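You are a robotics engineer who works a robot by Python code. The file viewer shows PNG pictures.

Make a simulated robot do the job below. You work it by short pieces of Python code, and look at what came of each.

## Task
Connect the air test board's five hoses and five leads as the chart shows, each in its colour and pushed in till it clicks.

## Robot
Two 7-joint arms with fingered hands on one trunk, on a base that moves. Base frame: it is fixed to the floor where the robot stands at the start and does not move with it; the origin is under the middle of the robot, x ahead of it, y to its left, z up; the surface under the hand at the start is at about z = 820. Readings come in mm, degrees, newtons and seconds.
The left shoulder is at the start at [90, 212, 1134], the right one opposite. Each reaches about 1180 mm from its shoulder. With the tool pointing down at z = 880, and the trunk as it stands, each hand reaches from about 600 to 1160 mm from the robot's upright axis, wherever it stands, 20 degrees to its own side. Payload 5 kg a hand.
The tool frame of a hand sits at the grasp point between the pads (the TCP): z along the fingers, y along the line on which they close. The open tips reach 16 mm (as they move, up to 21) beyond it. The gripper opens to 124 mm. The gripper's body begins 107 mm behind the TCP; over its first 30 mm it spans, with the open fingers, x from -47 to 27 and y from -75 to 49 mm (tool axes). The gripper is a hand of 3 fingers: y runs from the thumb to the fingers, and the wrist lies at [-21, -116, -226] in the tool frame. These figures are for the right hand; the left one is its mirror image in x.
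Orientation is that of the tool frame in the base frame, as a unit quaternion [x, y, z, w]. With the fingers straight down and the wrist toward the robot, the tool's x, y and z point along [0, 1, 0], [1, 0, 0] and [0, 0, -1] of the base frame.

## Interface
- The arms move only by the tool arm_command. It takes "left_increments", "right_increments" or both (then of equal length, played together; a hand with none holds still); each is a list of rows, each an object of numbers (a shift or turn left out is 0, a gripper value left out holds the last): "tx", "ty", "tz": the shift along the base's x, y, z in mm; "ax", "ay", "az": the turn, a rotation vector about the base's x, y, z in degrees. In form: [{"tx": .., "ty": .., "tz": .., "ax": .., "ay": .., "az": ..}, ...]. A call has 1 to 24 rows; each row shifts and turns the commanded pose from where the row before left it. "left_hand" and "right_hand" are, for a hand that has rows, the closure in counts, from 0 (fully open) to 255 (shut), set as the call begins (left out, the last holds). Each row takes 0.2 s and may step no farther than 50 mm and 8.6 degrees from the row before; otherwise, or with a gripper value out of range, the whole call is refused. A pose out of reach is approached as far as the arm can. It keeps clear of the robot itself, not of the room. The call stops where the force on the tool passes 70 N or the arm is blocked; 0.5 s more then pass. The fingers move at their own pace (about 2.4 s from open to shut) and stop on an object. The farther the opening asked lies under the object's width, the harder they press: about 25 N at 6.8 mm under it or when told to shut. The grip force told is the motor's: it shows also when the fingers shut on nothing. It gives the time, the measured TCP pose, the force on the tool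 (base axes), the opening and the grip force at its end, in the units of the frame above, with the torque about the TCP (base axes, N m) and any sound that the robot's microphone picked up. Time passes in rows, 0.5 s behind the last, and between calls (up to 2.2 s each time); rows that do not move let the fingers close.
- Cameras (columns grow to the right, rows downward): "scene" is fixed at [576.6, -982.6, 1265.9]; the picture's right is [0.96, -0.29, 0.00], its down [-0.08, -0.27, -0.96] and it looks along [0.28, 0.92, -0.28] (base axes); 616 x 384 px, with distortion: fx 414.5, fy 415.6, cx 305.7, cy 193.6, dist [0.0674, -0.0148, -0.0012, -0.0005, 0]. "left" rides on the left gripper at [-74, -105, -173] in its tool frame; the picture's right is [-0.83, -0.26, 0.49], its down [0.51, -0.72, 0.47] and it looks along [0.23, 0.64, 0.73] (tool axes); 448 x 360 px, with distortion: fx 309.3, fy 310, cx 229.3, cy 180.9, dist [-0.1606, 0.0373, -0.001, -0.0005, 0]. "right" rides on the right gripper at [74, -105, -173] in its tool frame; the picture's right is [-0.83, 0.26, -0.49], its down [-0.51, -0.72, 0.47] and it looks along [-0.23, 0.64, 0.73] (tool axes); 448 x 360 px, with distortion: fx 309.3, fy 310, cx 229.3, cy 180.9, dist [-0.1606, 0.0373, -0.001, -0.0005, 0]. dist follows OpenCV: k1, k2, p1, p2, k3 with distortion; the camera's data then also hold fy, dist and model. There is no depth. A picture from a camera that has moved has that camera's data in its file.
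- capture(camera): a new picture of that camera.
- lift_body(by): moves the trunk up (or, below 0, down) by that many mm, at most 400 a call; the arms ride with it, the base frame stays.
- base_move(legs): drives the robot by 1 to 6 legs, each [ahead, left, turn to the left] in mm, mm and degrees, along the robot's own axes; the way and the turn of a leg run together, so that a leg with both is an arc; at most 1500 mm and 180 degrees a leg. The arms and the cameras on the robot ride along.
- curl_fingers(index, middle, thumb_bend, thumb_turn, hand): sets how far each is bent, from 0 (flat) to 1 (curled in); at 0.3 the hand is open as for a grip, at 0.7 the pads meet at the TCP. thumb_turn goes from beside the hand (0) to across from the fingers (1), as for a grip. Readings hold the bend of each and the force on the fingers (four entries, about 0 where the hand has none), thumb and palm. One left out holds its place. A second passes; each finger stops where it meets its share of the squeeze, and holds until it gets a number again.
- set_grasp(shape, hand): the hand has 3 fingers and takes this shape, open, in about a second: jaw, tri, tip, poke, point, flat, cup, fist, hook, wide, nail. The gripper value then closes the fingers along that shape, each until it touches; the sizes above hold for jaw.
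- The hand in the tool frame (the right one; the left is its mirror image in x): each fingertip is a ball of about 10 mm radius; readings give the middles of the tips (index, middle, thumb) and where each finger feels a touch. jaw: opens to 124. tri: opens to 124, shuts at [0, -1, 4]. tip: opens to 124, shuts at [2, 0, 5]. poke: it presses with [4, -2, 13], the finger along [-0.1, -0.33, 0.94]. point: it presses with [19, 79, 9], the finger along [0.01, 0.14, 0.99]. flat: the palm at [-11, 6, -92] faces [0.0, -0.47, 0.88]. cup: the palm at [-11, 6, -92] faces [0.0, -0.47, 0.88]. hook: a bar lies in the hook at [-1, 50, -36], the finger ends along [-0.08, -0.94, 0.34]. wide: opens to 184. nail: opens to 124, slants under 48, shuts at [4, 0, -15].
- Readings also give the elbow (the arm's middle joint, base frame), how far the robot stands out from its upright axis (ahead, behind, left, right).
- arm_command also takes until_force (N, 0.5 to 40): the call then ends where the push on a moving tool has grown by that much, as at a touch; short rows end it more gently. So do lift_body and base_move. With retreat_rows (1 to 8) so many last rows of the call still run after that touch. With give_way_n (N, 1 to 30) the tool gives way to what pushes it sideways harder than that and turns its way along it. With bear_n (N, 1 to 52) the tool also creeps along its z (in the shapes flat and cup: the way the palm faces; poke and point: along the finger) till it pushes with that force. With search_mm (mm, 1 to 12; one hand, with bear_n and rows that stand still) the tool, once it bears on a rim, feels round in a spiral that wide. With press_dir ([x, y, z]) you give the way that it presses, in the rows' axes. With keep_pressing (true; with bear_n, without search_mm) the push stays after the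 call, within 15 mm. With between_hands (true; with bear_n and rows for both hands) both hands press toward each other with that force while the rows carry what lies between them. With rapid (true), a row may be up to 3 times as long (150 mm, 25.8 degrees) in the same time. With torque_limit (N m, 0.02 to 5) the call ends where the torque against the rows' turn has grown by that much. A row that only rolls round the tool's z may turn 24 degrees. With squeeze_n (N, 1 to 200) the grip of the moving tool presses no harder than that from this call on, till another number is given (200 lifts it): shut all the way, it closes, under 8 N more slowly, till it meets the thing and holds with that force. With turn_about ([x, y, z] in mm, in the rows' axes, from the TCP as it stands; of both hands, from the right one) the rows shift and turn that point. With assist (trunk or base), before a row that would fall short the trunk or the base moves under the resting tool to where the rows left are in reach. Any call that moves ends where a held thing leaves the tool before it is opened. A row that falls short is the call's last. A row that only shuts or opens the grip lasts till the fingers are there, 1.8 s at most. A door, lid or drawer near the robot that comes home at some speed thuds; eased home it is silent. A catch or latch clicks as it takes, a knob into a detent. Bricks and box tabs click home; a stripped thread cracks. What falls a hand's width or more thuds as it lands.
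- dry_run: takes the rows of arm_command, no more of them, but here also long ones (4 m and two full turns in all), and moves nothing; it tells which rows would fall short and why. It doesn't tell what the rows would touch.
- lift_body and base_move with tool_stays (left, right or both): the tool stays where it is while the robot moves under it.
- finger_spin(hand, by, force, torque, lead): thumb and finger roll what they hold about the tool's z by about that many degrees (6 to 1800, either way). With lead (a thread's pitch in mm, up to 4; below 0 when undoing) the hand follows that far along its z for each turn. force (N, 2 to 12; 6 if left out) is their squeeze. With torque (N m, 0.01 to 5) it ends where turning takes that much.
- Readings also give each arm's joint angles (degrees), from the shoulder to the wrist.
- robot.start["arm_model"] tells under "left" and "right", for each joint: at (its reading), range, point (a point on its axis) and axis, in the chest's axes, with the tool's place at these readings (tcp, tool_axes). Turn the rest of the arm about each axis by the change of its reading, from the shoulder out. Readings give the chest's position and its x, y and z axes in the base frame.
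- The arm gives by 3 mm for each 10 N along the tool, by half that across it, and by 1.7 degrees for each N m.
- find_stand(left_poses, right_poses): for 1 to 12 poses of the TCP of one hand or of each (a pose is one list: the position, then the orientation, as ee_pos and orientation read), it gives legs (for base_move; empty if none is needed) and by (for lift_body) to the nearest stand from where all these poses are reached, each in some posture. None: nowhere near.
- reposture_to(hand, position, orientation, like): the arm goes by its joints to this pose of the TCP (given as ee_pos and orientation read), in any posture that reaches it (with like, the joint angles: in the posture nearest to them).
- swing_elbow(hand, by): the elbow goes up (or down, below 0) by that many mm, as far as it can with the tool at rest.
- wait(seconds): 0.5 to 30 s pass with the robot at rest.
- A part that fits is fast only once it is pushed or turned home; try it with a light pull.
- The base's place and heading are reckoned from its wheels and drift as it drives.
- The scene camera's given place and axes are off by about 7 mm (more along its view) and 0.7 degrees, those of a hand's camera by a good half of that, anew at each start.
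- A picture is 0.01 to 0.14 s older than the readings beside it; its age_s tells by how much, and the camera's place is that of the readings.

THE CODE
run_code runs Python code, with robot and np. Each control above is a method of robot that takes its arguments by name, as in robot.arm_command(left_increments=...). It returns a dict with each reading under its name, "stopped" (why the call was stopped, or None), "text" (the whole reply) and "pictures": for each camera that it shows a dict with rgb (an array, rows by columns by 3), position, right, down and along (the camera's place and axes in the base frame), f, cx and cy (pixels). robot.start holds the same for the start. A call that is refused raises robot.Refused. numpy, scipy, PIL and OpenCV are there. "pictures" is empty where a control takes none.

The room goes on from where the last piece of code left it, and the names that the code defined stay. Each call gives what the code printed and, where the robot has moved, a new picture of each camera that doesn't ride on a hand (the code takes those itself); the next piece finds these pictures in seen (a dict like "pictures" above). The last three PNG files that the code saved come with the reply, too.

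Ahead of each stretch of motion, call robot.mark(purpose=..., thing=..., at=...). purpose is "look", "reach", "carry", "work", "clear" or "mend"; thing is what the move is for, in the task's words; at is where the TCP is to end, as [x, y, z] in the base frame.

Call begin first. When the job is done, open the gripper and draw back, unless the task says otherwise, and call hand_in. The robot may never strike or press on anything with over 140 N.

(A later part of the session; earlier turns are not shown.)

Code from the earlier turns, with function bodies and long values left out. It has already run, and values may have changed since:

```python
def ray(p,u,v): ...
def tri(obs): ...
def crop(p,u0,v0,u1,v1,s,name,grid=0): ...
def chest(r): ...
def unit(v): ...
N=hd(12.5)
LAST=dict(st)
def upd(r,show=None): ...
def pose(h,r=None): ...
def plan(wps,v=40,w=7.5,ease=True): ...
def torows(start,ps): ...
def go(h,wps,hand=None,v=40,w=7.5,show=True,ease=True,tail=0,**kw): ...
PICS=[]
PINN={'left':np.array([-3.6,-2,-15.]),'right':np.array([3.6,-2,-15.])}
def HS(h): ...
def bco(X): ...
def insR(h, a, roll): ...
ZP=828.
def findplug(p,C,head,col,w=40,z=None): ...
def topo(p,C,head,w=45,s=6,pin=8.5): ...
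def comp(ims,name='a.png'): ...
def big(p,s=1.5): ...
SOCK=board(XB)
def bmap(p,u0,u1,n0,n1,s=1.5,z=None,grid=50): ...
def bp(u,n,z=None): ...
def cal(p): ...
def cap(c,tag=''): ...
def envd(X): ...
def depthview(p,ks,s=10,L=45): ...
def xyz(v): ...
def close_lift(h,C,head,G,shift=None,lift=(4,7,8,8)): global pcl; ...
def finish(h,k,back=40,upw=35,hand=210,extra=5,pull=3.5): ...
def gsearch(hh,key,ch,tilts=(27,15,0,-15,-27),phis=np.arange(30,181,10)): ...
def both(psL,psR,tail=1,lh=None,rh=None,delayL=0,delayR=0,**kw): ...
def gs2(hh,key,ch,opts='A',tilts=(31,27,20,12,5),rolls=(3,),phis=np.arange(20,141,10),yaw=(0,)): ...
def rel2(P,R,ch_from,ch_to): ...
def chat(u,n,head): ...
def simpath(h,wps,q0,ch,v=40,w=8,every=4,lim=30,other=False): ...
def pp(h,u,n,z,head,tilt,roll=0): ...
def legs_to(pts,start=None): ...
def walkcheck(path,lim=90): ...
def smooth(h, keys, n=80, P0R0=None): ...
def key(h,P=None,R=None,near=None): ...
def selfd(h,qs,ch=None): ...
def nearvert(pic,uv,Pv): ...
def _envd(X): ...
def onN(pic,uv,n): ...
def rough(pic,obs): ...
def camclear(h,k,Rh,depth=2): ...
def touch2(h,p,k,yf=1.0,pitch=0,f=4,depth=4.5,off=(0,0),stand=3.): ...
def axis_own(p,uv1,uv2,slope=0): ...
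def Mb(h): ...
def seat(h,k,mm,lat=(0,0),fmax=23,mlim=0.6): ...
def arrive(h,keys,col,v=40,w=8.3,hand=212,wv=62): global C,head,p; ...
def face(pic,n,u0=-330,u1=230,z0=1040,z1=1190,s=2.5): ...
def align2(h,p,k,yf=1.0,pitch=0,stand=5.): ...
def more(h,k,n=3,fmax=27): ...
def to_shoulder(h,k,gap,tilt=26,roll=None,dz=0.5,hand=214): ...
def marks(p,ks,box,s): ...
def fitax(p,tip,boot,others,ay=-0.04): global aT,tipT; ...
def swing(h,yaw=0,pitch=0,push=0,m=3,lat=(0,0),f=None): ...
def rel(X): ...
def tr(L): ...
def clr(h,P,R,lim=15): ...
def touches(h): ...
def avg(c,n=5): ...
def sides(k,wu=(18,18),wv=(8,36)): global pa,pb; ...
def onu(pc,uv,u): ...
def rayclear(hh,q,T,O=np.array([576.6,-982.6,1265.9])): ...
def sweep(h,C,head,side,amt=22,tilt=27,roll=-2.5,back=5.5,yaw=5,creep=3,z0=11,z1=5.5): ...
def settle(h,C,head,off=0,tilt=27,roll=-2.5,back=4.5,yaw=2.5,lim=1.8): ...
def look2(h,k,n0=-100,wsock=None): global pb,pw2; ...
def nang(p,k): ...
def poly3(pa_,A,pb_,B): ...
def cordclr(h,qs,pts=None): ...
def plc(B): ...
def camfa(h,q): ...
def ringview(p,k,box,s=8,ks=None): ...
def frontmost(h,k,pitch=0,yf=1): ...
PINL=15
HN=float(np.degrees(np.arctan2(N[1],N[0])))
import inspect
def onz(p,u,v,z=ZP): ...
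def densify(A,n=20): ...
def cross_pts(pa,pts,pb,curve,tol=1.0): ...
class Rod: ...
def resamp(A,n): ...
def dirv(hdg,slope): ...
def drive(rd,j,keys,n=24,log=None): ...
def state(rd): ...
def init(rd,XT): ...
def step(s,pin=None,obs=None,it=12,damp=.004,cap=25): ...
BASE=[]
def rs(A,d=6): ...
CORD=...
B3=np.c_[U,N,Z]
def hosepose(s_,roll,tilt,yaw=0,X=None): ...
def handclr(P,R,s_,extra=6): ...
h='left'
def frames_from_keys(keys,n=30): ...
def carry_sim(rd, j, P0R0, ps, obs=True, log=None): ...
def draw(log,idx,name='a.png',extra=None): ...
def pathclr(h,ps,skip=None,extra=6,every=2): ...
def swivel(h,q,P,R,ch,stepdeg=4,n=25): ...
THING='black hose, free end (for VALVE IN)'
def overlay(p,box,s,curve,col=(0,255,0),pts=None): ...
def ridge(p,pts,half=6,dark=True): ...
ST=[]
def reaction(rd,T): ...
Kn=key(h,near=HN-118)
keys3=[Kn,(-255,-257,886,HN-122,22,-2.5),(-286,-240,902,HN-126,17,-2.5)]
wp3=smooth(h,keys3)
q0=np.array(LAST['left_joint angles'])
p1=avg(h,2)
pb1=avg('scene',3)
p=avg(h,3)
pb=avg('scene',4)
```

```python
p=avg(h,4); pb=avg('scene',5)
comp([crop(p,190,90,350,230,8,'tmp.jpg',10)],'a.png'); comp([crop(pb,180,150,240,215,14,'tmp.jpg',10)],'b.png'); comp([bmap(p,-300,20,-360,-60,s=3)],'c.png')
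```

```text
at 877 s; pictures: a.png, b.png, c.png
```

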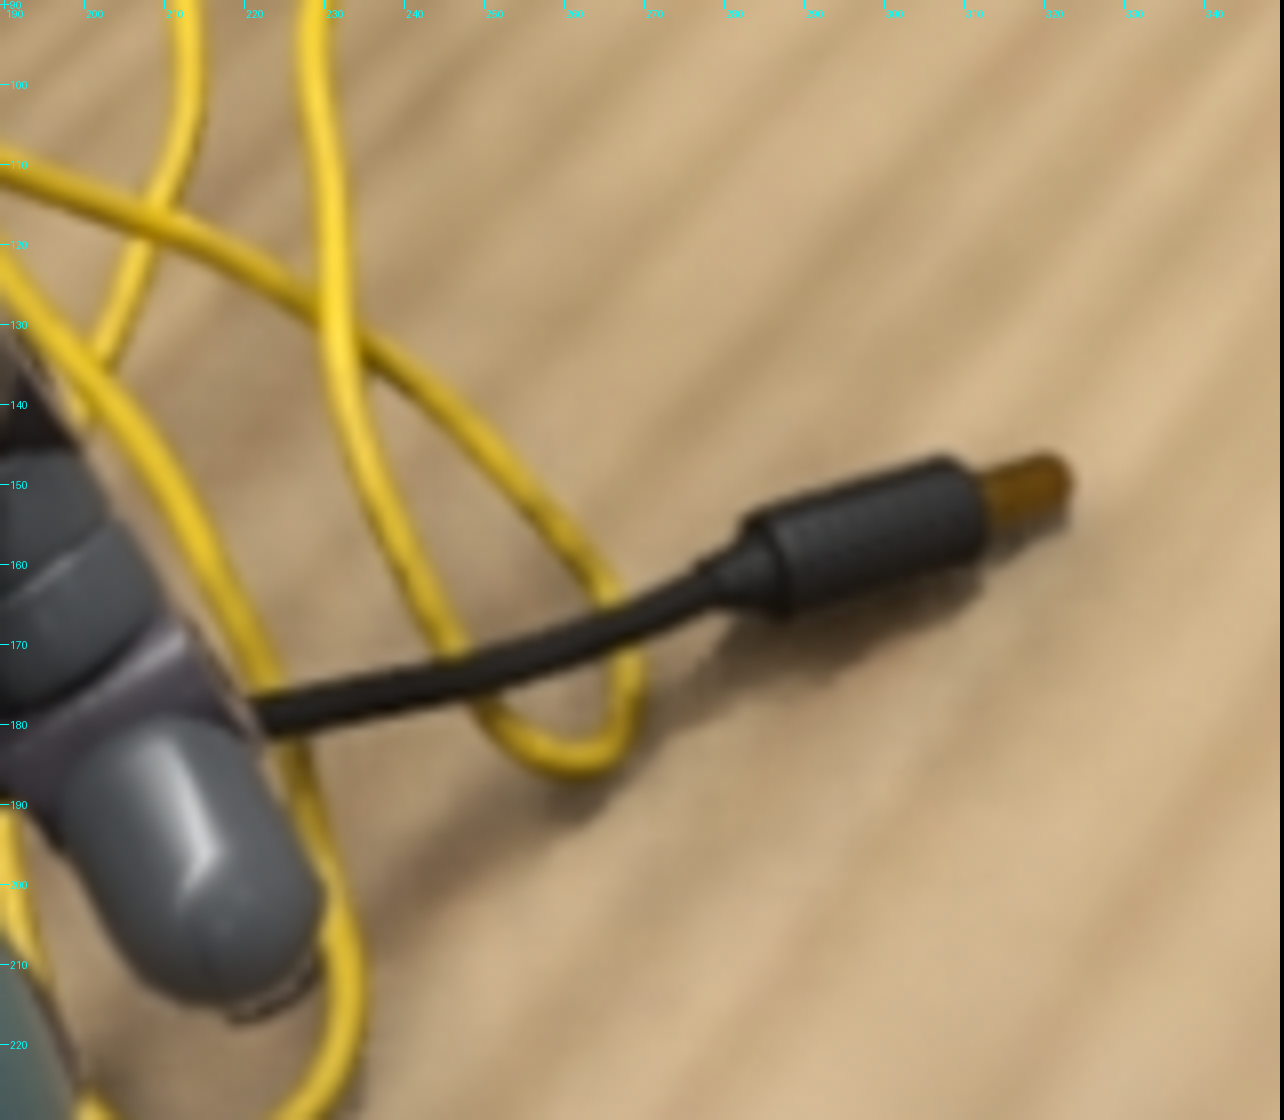

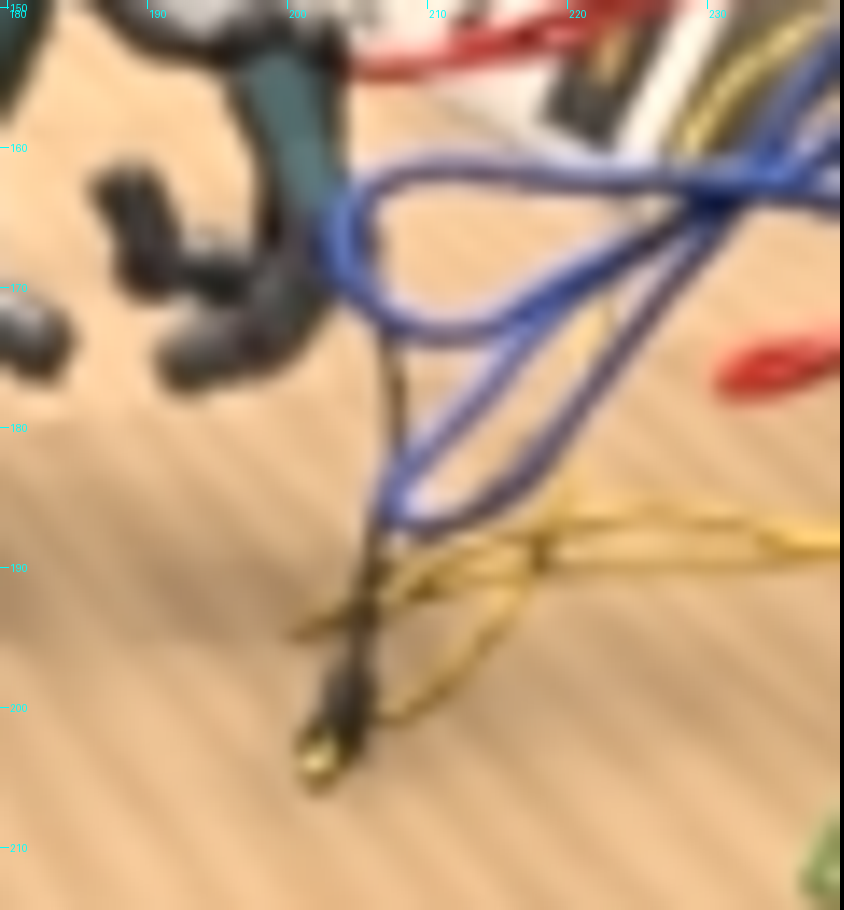

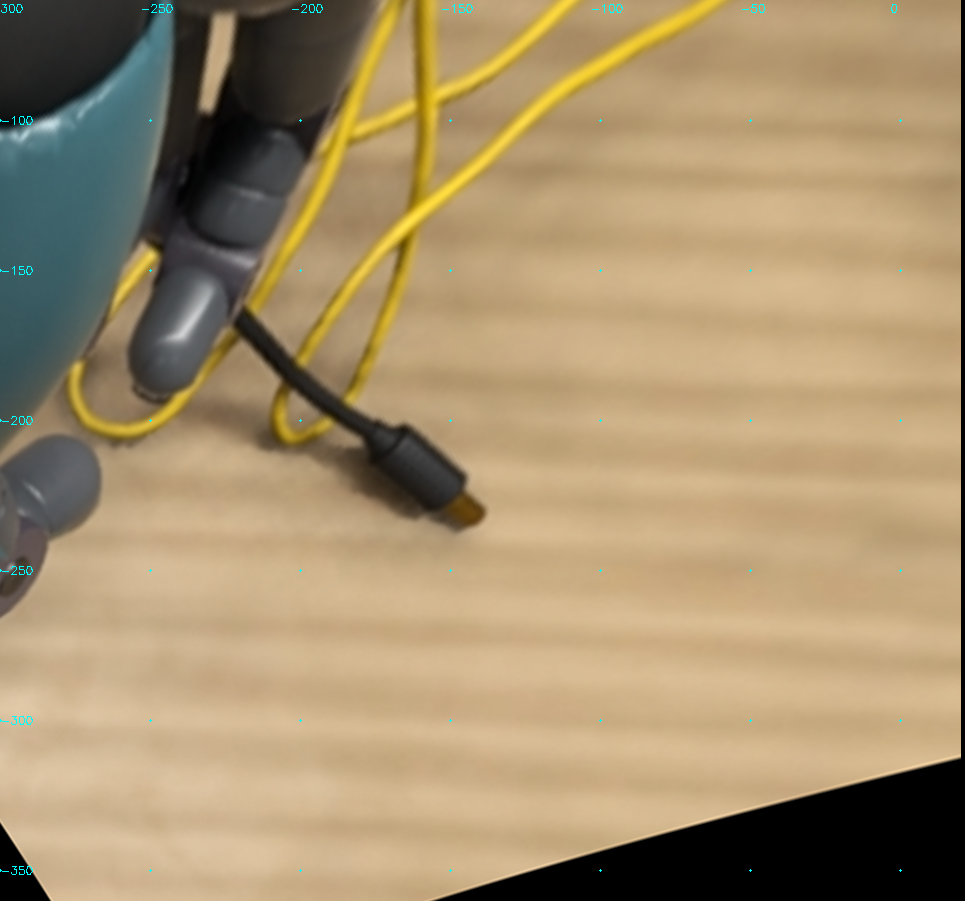

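```python
tipB=bco(tri([(cal(p),322.5,149.5),(cal(pb),202,204)])[0])[0]; bootB=bco(tri([(cal(p),284,160.7),(cal(pb),204.4,199)])[0])[0]; print(tipB,bootB,np.linalg.norm(tipB-bootB))
def plugfit(p,tip,back,L=43,ztip=825.):
    c=cal(p); T=bp(*onz(p,*tip,ztip)); d=ray(c,*back); o=c['position']; b=(T-o)@d; disc=L*L-(np.linalg.norm(T-o)**2-b*b); Bk=o+d*(b-np.sqrt(disc)); a=unit(T-Bk)@B3
    return bco(T)[0].round(1),bco(Bk)[0].round(1),np.degrees(np.arctan2(-a[0],a[1])).round(1),np.degrees(np.arcsin(-a[2])).round(1)
print(plugfit(p,(322.5,149.5),(284,160.7)))
cross_pts(p,[(277,162.5),(266,167.5),(250,173),(235,177),(223,179)],pb,[(204.5,198),(205.3,194),(206,190),(207,184),(208,179),(207.3,173),(206,165)])
print('yellow'); cross_pts(p,[(262,184),(248,174),(232,131),(230,100),(266,165),(250,146),(210,117)],pb,[(260,188.5),(235,189.5),(220,189.7),(211,191.5),(206,194),(204,199),(207,201),(212,198),(217,192),(219,187),(222,178),(225,165),(230,157),(238,150)]);
```

```text
[-140.24269025 -231.86618867  827.22582252] [-175.50869075 -210.92755566  833.67480952] 41.517545406372435
(array([-139.1, -232.4,  825. ]), array([-174.6, -209.3,  832.8]), np.float64(-123.0), np.float64(10.4))
(277, 162.5) [([-183.0, -208.0, 839.0], [205.0, 197.0], 0.1)]
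(266, 167.5) [([-195.0, -203.0, 842.0], [205.0, 195.0], 0.0)]
(250, 173) [([-210.0, -196.0, 847.0], [206.0, 192.0], 0.0)]
(235, 177) [([-223.0, -190.0, 852.0], [206.0, 190.0], 0.1)]
(223, 179) [([-233.0, -186.0, 858.0], [206.0, 187.0], 0.1)]
yellow
(262, 184) [([-206.0, -203.0, 828.0], [204.0, 198.0], 0.1), ([-201.0, -199.0, 819.0], [206.0, 200.0], 0.0)]
(248, 174) [([-209.0, -192.0, 842.0], [207.0, 194.0], 0.1), ([-200.0, -182.0, 823.0], [211.0, 199.0], 0.2)]
(232, 131) [([-182.0, -156.0, 856.0], [219.0, 190.0], 0.2), ([-184.0, -158.0, 859.0], [218.0, 189.0], 0.1)]
(230, 100) [([-150.0, -130.0, 862.0], [229.0, 190.0], 0.2), ([-170.0, -152.0, 885.0], [220.0, 183.0], 0.3)]
(266, 165) [([-193.0, -202.0, 843.0], [206.0, 195.0], 0.1), ([-183.0, -193.0, 825.0], [209.0, 200.0], 0.3)]
(250, 146) [([-188.0, -182.0, 853.0], [211.0, 191.0], 0.0), ([-180.0, -174.0, 841.0], [214.0, 195.0], 0.1)]
(210, 117) [([-174.0, -119.0, 854.0], [230.0, 190.0], 0.2), ([-193.0, -145.0, 880.0], [220.0, 182.0], 0.2)]
at 877 s; pictures: none, as the robot has not moved
```

```python
CORD['y1']=rs([(-250,-5,983),(-250,-45,980),(-235,-85,945),(-205,-125,895),(-184,-157,857),(-180,-174,841),(-185,-193,826),(-203,-203,826),(-209,-192,842),(-182,-156,858),(-150,-130,862),(-80,-90,872),(-55,-45,883)])
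CORD['y2']=rs([(-180,-5,983),(-180,-45,980),(-190,-85,945),(-205,-125,890),(-225,-165,850),(-245,-200,826),(-265,-200,828),(-250,-165,855),(-182,-123,868),(-120,-75,878),(-110,-40,883)])
RDs=[reaction(s_,(-170,-213))[0] for s_ in ST[:4]]
for rd in RDs: print(state(rd),rd.X[[24,21,18,15,13,10]].round().tolist())
BK=rs(RDs[1].X[:28],4)
comp([overlay(p,(0,0,448,360),2,BK[::3]),overlay(pb,(150,110,250,220),6,BK[::3])])
a_=unit(np.array([-139.5,-232,826])-np.array([-175,-210,833.3])); Cb=np.array([-175,-210,833.3])+14*a_; hdg=np.degrees(np.arctan2(-a_[0],a_[1])); print(Cb,hdg)
Gk=tuple(Cb-5*a_+[0,0,2.])+(HN+hdg+3.5,21,-2.5); print(np.round(Gk,1))
Kn=key(h,near=HN-126)
kpre=(Gk[0]-13,Gk[1]+8,Gk[2]+24)+Gk[3:]
keys=[Kn,(-235,-238,885,HN-123,19,-2.5),kpre]
wp=smooth(h,keys); print(pathclr(h,wp,extra=5)); print(pathclr(h,smooth(h,[kpre,Gk],10),extra=5)); qs=simpath(h,wp+[pp(h,*Gk)],np.array(LAST['left_joint angles']),chest(LAST),25,6,lim=25,every=3,other=True)
```

```text
([-165.0, -210.0, 835.0], -72, 'hp', [-334.0, -271.0, 1042.0]) [[-214.0, -226.0, 879.0], [-253.0, -241.0, 920.0], [-290.0, -258.0, 964.0], [-324.0, -278.0, 1007.0], [-334.0, -271.0, 1042.0], [-306.0, -221.0, 1053.0]]
([-165.0, -211.0, 833.0], -84, 'hp', [-369.0, -242.0, 1010.0]) [[-223.0, -217.0, 865.0], [-272.0, -224.0, 899.0], [-316.0, -234.0, 937.0], [-359.0, -247.0, 975.0], [-369.0, -242.0, 1010.0], [-330.0, -203.0, 1030.0]]
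([-166.0, -210.0, 838.0], -99, 'hp', [-364.0, -238.0, 1010.0]) [[-218.0, -203.0, 880.0], [-264.0, -201.0, 917.0], [-312.0, -208.0, 951.0], [-363.0, -226.0, 976.0], [-364.0, -238.0, 1010.0], [-321.0, -205.0, 1026.0]]
([-168.0, -207.0, 843.0], -87, 'hp', [-332.0, -267.0, 1044.0]) [[-212.0, -210.0, 893.0], [-252.0, -218.0, 937.0], [-293.0, -234.0, 977.0], [-334.0, -262.0, 1008.0], [-332.0, -267.0, 1044.0], [-299.0, -222.0, 1051.0]]
[-163.2775846  -217.26459546  830.88947514] -121.78725312166475
[-167.5 -214.7  833.8 -102.3   21.    -2.5]
{'red': (12, 'body', 64), 'blue': (77, 'body', 79), 'blue2': (261, 'iPIP', 79), 'y1': (-2, 'mPIP', 79), 'y2': (17, 'mPIP', 79), 'black': (-21, 'neck', 7)}
{'red': (17, 'body', 0), 'blue': (71, 'body', 9), 'blue2': (259, 'iPIP', 6), 'y1': (-5, 'mPIP', 3), 'y2': (17, 'body', 9), 'black': (-15, 'wrist', 2)}
   0 [-272. -239.  899.] [  92.   61. -100.   83.  123.  -44.  -35.] m 41 elb [-479. -676. 1269.]
   3 [-214. -232.  875.] [  92.   58. -102.   86.  120.  -37.  -26.] m 44 elb [-467. -656. 1259.]
   6 [-172. -212.  842.] [  90.   53. -104.   84.  119.  -32.  -21.] m 43 elb [-446. -625. 1242.]
   7 [-167. -215.  834.] [  90.   53. -104.   84.  118.  -31.  -21.] m 43 elb [-445. -624. 1239.]
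  min m 41 {}
at 877 s; pictures: a.png
```

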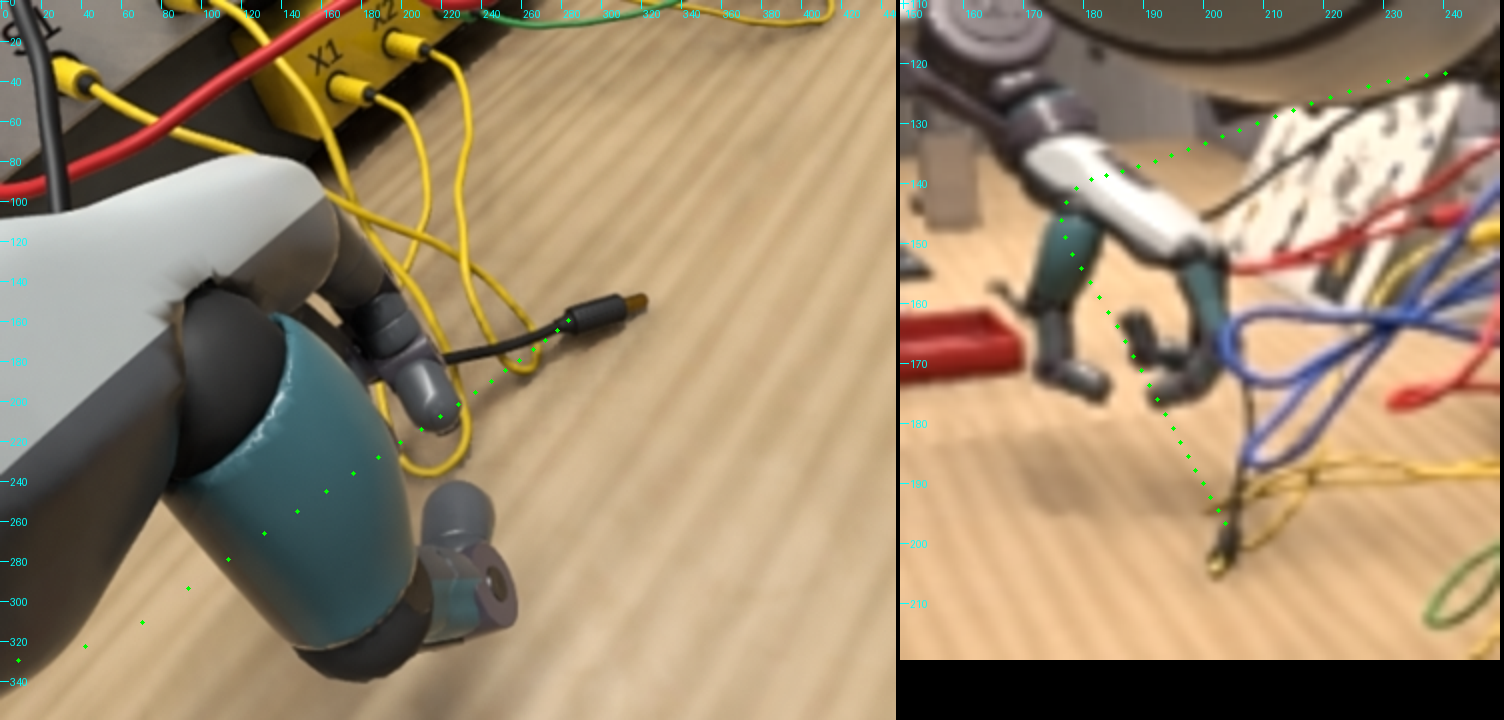

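```python
THING='black hose to VALVE IN'; k='IN'
kpre=(Gk[0]-16,Gk[1]+4,Gk[2]+27,Gk[3]+3,22,-2.5)
keys=[Kn,(-232,-238,886,HN-121,20,-2.5),kpre]
robot.mark(purpose='reach',thing=THING,at=list(map(float,pp(h,*Gk)[0])))
r=go(h,smooth(h,keys),v=22,w=5,tail=2)
p=avg(h,3); pb=avg('scene',4)
comp([big(p,1.7),crop(p,190,170,330,300,5,'tmp.jpg',10)],'a.png'); comp([crop(pb,160,120,250,220,9,'tmp.jpg',10)],'b.png')
```

```text
t 879.0 stop None P [610.2, 498.9, 844.2] F [-0.2, -0.1, 0.3] M [-0.02, -0.02, 0.0] open 21.4 grip 0.0
   q [91.3, 55.0, -104.2, 84.7, 118.6, -31.9, -17.9] elb [127.1, 638.7, 1252.3] tips [[-4.6, 20.9, -15.4], [12.5, -3.7, -56.6], [-3.0, -21.1, -16.8]] ff [0.0, 0.1, 0.0, 0.0, 0.1, 0.0]
    ["left joints allow a turn about the tool's z of: [140.0, -10.0]"]
at 879 s; pictures: scene, a.png, b.png
```

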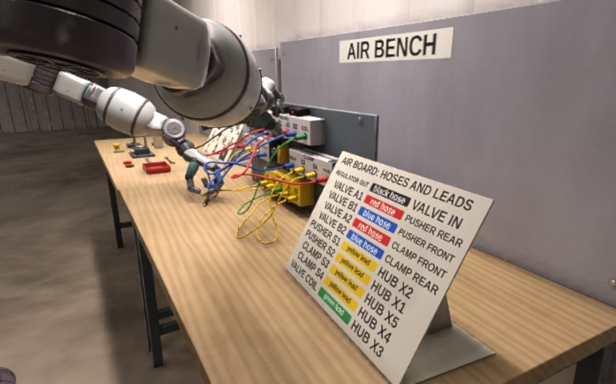

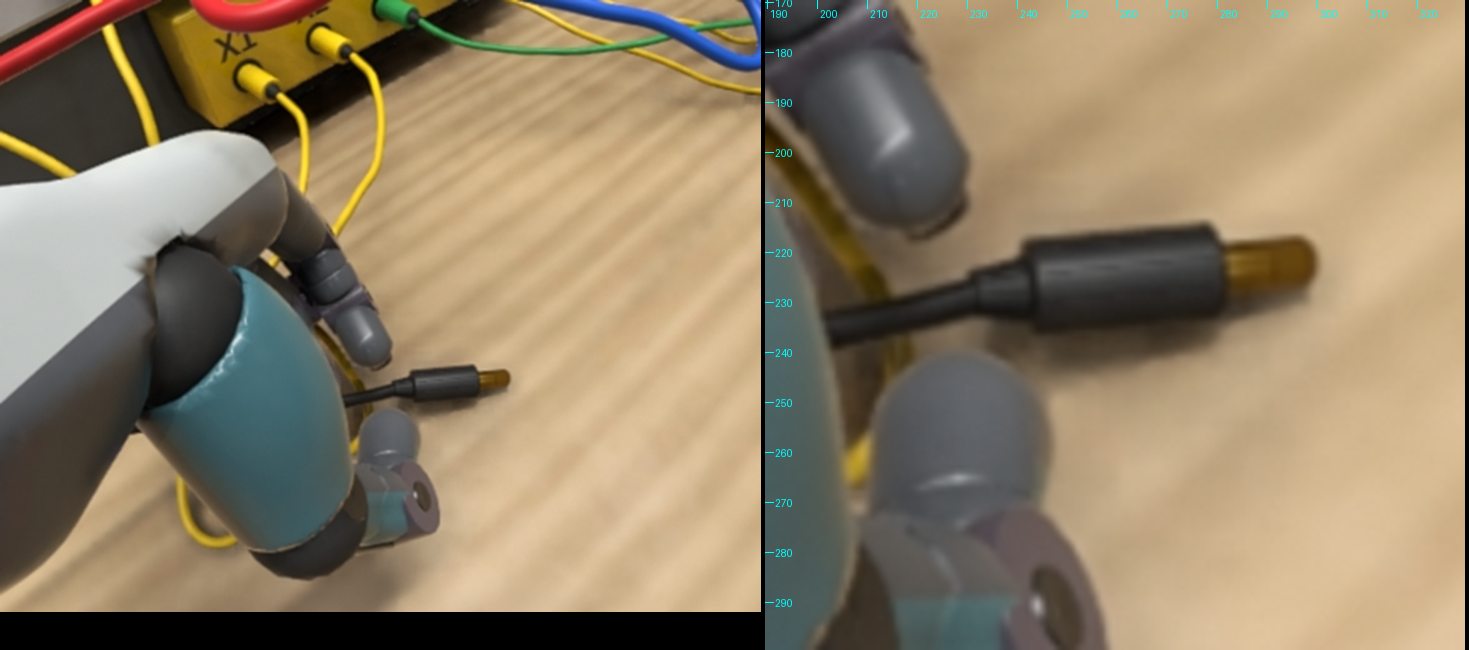

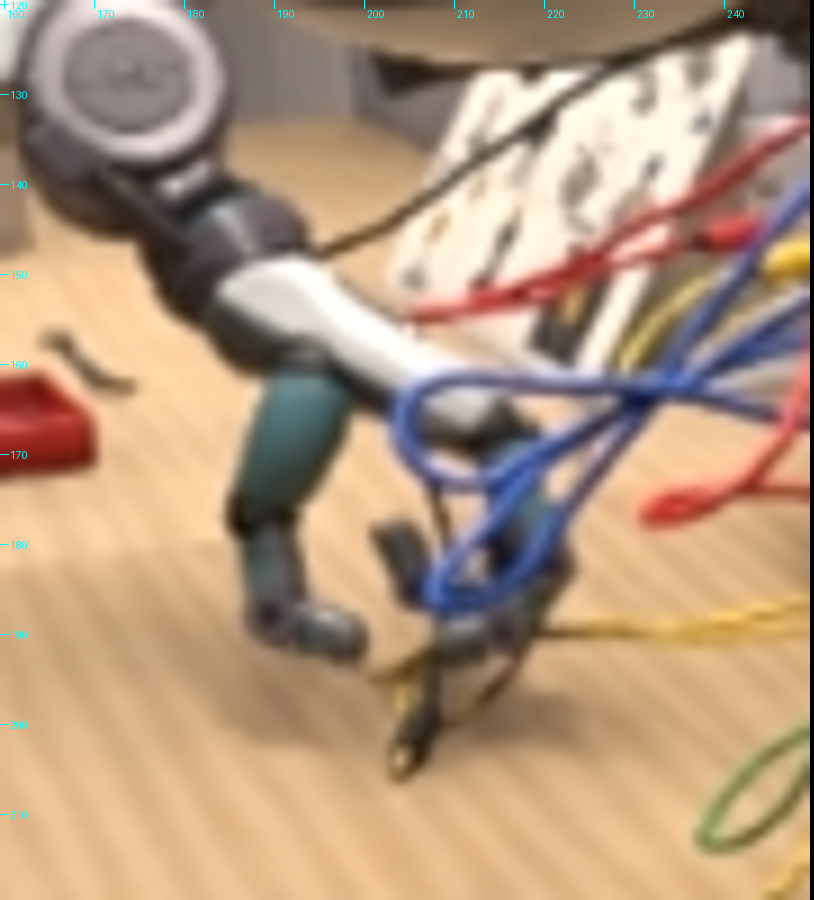

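```python
print(plugfit(p,(298.5,221.3),(242,226.5)), plugfit(p,(298.5,221.3),(242,226.5),ztip=826.5))
print(bco(tri([(cal(p),298.5,221.3),(cal(pb),204,203.7)])[0])[0].round(1), bco(tri([(cal(p),242,226.5),(cal(pb),206.7,199)])[0])[0].round(1))
C=bp(-162,-212,ZP); head=HN-121
print(findplug(p,C,head,'k',z=831)); f=findplug(p,C,head,'k',z=831); print(bco(f[0]),f[1]-HN)
comp([topo(p,f[0],f[1],w=45,s=7,pin=PINL)])
```

```text
(array([-132.4, -227.3,  825. ]), array([-167.7, -204.8,  834.9]), np.float64(-122.5), np.float64(13.3)) (array([-133.1, -227.8,  826.5]), array([-168.5, -206.2,  837.8]), np.float64(-121.4), np.float64(15.2))
[-133.8 -227.   829.2] [-167.7 -205.3  834.6]
(array([613.72485221, 466.238088  , 831.        ]), np.float64(-67.12021467494452), np.float64(12.710359506398646), np.float64(11.734477912370314))
[[-150.24554561 -215.46622096  831.        ]] -83.11457361267935
at 879 s; pictures: a.png
```

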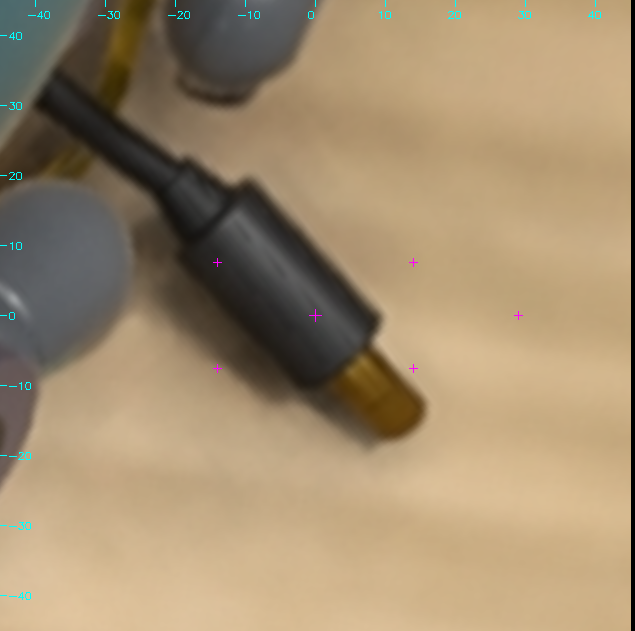

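```python
Gk=(-160.4,-209.8,833.5,HN-122+3.5,21,-2.5)
G,RG=pp(h,*Gk); robot.mark(purpose='reach',thing=THING,at=list(map(float,G)))
r=go(h,smooth(h,[key(h,near=HN-118),(Gk[0]-2.5,Gk[1]+1.3,Gk[2]+13)+Gk[3:],Gk],20),v=9,w=4,tail=1); print(r.get('left_touch'))
p=avg(h,3); pb=avg('scene',4)
comp([crop(p,180,180,300,280,7,'tmp.jpg',10),crop(PICS[672],180,180,300,280,5,'tmp.jpg',10)],'a.png'); comp([crop(pb,185,175,235,215,16,'tmp.jpg',10)],'b.png')
```

```text
t 880.8 stop None P [617.5, 475.7, 818.3] F [0.7, -0.2, 0.3] M [-0.01, -0.03, 0.03] open 22.4 grip 0.1
   q [88.8, 52.4, -103.2, 83.4, 117.3, -31.2, -19.6] elb [145.4, 634.6, 1236.4] tips [[-4.6, 20.9, -15.4], [12.5, -3.7, -56.6], [-3.0, -21.1, -16.8]] ff [0.1, 0.1, 0.0, 0.1, 0.1, 0.1]
    ["left joints allow a turn about the tool's z of: [140.0, -10.0]"]
None
at 881 s; pictures: scene, a.png, b.png
```

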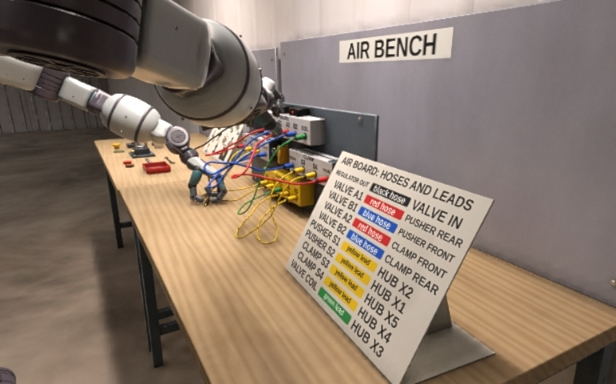

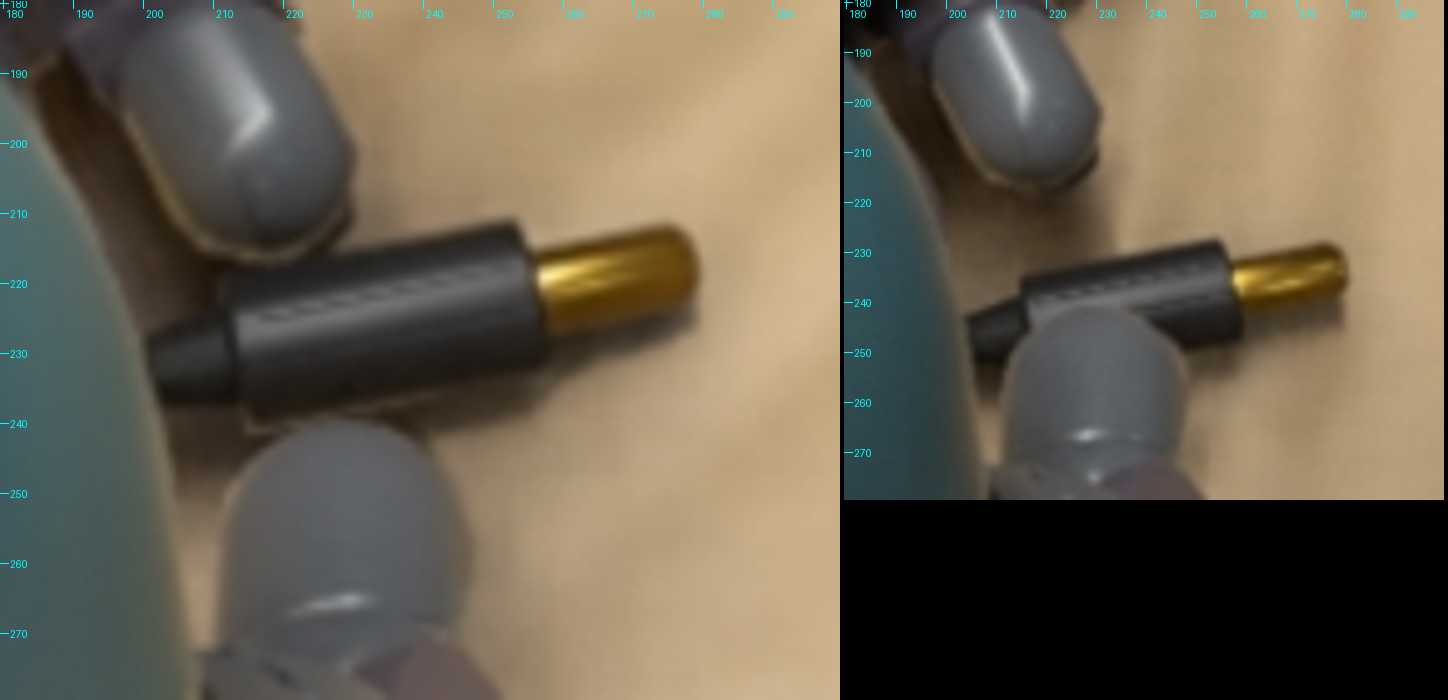

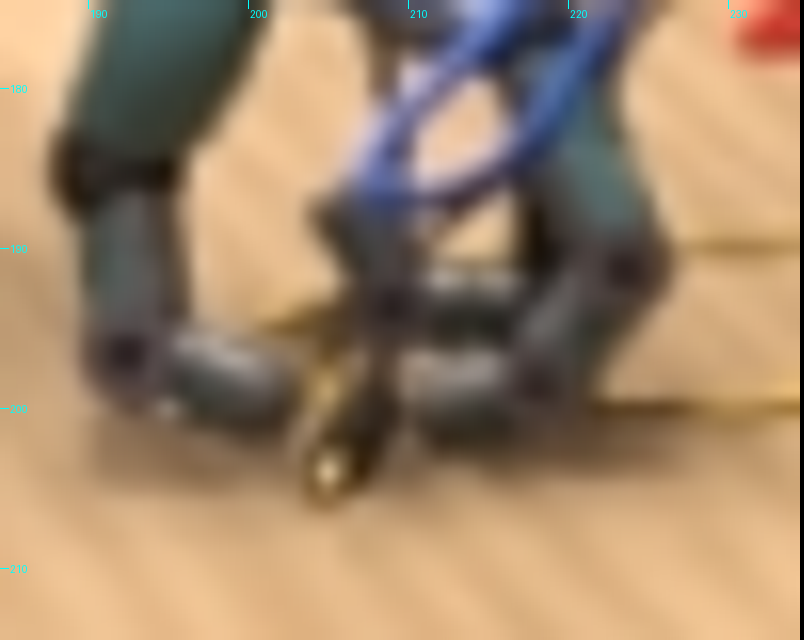

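```python
r=upd(robot.arm_command(left_increments=[{'tz':-1.2}]+[{'tx':0.}]*4,left_hand=255,squeeze_n=12),h); print(r.get('left_touch'))
p=avg(h,2); pb=avg('scene',3)
comp([crop(p,180,180,300,280,6,'tmp.jpg',10),crop(PICS[673],180,180,300,280,6,'tmp.jpg',10)],'a.png'); comp([crop(pb,185,175,265,215,14,'tmp.jpg',10)],'b.png')
```

```text
t 882.6 stop None P [616.5, 475.5, 817.1] F [1.1, -0.7, 0.6] M [0.03, -0.01, 0.03] open 9.3 grip 12.1
   q [88.6, 52.3, -103.3, 83.4, 117.2, -31.1, -19.6] elb [144.1, 633.1, 1231.6] tips [[-5.9, 13.2, -14.7], [12.8, -3.5, -63.7], [-3.3, -16.0, -16.8]] ff [9.7, 0.0, 0.0, 0.0, 9.9, 0.0]
    ["left joints allow a turn about the tool's z of: [140.0, -10.0]"]
[[-5.3, 7.0, -13.7], None, [-3.1, -8.2, -15.8]]
at 883 s; pictures: scene, a.png, b.png
```

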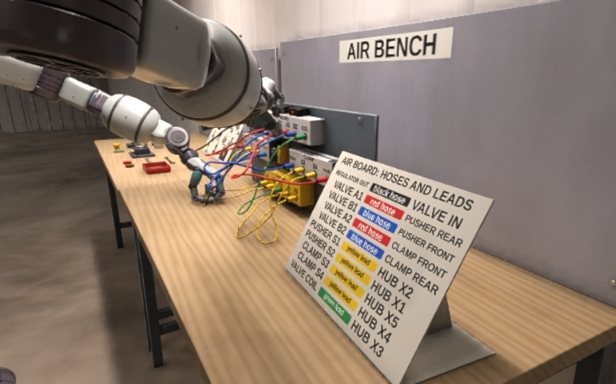

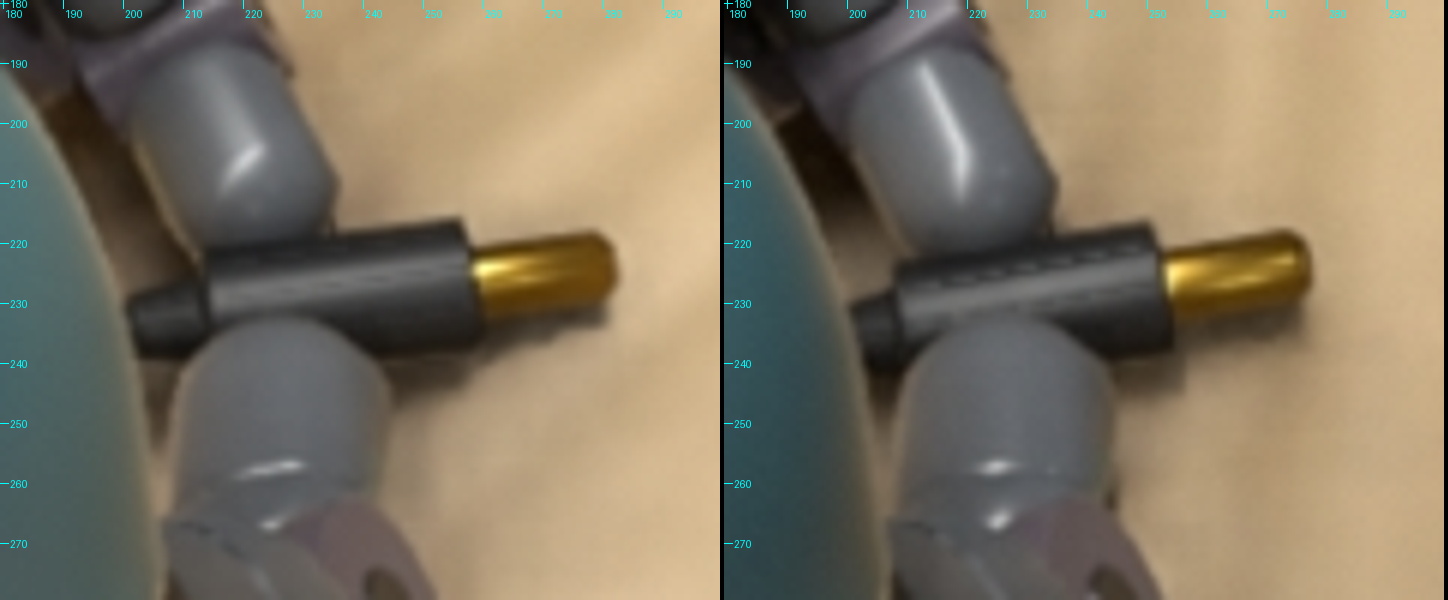

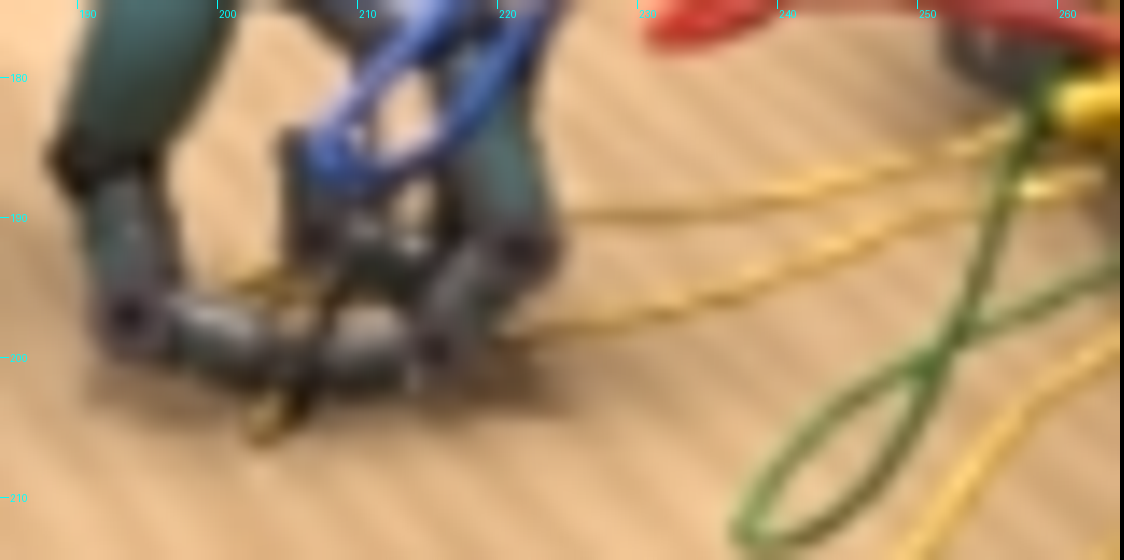

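```python
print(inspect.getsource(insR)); 
tipT=np.array([-39.5,-2.5,-1.]); aT=unit(np.array([-0.965,-0.02,0.26])); PINL=15; k='IN'
R=insR(h,aT,-19); P=SOCK[k]-20*N-R@tipT; kf=key(h,P,R,near=HN); print(np.round(kf,1))
Kn=key(h,near=HN-118)
keysA=[Kn,(Kn[0]+3,Kn[1]-8,Kn[2]+16,Kn[3],21,-2.5),(-150,-275,875,HN-112,21,-2.5),(-140,-300,990,HN-80,20,-4),(-125,-265,1100,HN-45,18,-9)]
keysB=[keysA[-1],(-108,-170,1135,HN-12,15,-15),(kf[0]-2,kf[1]-30,kf[2]+14,kf[3],kf[4],kf[5]),kf]
keys=keysA+keysB[1:]
wp=smooth(h,keys); q0=np.array(LAST['left_joint angles']); ch=chest(LAST)
qs=simpath(h,wp,q0,ch,32,7,lim=30,every=2,other=True); print(pathclr(h,wp,skip=1,extra=0)); print(pathclr(h,wp[8:-6],skip=1,extra=0)); print([camfa(h,q) for q in qs[::4]],camfa(h,qs[-1]))
print(frontmost)
rd=RDs[2].copy(); log=[]
X_,r_=HS(h)
for P_,R_ in [pose(h)]*4+wp[::2]+[wp[-1]]*2:
    a=B3.T@R_@aT; t=bco(P_+R_@tipT)[0]
    rd.step(pin=[(rd.N,t-51*a,np.eye(3)*300),(rd.N+2,t-15*a,np.eye(3)*300)],obs=(bco(P_+X_[2:]@R_.T),r_[2:]*np.r_[np.ones(15),.7,.7,.8])); log.append((rd.X.copy(),(P_,R_)))
draw(log,[3,8,13,18,23,28,33,38,45])
print([int(np.linalg.norm(l[0][:,None]-CORD['red'][None],axis=2).min()) for l in log])
```

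```text
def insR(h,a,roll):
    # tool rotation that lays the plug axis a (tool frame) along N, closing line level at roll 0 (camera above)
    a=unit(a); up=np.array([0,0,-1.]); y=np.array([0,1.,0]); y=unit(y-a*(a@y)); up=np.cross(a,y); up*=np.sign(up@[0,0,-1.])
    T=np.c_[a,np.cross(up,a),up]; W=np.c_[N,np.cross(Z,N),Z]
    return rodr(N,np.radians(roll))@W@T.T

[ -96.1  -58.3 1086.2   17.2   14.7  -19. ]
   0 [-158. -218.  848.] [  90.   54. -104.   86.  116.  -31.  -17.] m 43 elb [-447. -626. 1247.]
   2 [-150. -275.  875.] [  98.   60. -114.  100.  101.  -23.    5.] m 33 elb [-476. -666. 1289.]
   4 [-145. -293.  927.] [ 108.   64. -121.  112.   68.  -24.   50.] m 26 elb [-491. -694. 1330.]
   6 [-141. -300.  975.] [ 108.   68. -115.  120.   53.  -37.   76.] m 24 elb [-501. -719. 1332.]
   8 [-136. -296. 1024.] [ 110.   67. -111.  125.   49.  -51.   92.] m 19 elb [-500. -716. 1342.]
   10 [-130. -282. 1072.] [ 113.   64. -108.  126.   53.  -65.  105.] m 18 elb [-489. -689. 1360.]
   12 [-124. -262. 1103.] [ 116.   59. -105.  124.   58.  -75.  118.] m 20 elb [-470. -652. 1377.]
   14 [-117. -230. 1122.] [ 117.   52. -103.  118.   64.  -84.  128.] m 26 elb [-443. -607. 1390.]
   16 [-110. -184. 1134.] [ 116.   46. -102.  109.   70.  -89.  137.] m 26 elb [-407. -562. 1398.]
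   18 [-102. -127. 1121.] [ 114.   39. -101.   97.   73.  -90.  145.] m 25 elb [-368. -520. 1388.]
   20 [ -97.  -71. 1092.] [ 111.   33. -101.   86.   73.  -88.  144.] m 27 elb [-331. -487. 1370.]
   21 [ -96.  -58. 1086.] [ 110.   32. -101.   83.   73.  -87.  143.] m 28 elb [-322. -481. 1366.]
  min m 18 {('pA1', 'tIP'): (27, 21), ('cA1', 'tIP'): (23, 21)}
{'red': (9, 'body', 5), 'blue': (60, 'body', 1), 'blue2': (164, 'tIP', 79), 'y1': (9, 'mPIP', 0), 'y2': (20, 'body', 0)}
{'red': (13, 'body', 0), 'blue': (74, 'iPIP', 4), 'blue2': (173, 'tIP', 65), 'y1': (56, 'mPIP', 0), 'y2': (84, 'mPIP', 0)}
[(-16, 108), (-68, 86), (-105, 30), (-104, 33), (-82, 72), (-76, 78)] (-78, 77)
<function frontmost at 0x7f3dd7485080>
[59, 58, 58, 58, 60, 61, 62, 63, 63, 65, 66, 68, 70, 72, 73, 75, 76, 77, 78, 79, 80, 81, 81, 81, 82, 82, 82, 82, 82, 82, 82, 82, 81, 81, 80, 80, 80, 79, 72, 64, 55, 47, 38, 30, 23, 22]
at 883 s; pictures: a.png
```

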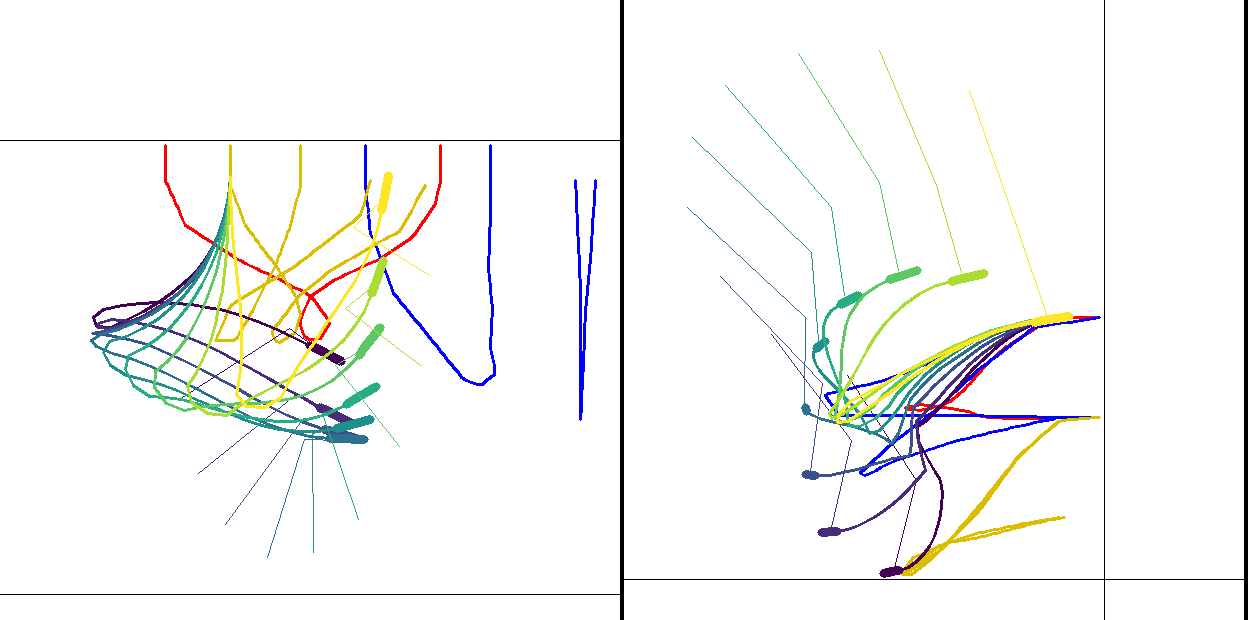

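```python
robot.mark(purpose='carry',thing=THING,at=list(map(float,P)))
psL=plan([pose(h)]+wp,30,7); 
pre=plan([pose(h),wp[1]],7,7,ease=False)
psL=pre+[x for x in plan([wp[1]]+wp[2:],28,6.5)]
rowsL=torows(pose(h),psL); print(len(rowsL),[bco(P_+R_@PINN[h])[0].round().tolist() for P_,R_ in psL[:9]])
nA=len(pre)+5
r=upd(robot.arm_command(left_increments=rowsL[:nA],squeeze_n=25),h); print(r.get('left_touch'))
p=cap(h,'lifted'); pb=avg('scene',3)
comp([big(p,1.8),crop(p,180,180,300,280,5,'tmp.jpg',10)],'a.png'); comp([crop(pb,140,110,290,225,7,'tmp.jpg',10)],'b.png')
```

```text
27 [[-160.0, -213.0, 838.0], [-159.0, -216.0, 844.0], [-158.0, -219.0, 849.0], [-156.0, -232.0, 857.0], [-153.0, -257.0, 865.0], [-149.0, -278.0, 880.0], [-147.0, -287.0, 904.0], [-145.0, -293.0, 927.0], [-143.0, -297.0, 949.0]]
t 885.0 stop None P [542.9, 436.9, 911.4] F [1.6, -0.4, 0.3] M [0.01, 0.04, -0.03] open 6.5 grip 24.6
   q [105.9, 64.7, -117.9, 111.8, 68.8, -25.9, 48.3] elb [54.5, 662.7, 1322.5] tips [[-5.7, 12.3, -14.7], [13.1, -2.9, -70.8], [-1.3, -16.3, -17.0]] ff [23.7, 0.1, 0.0, 0.1, 23.8, 0.0]
    ["left joints allow a turn about the tool's z of: [0.0, -170.0]"]
[[-4.0, 6.3, -14.0], None, [-3.3, -8.0, -14.1]]
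at 885 s; pictures: scene, a.png, b.png
```

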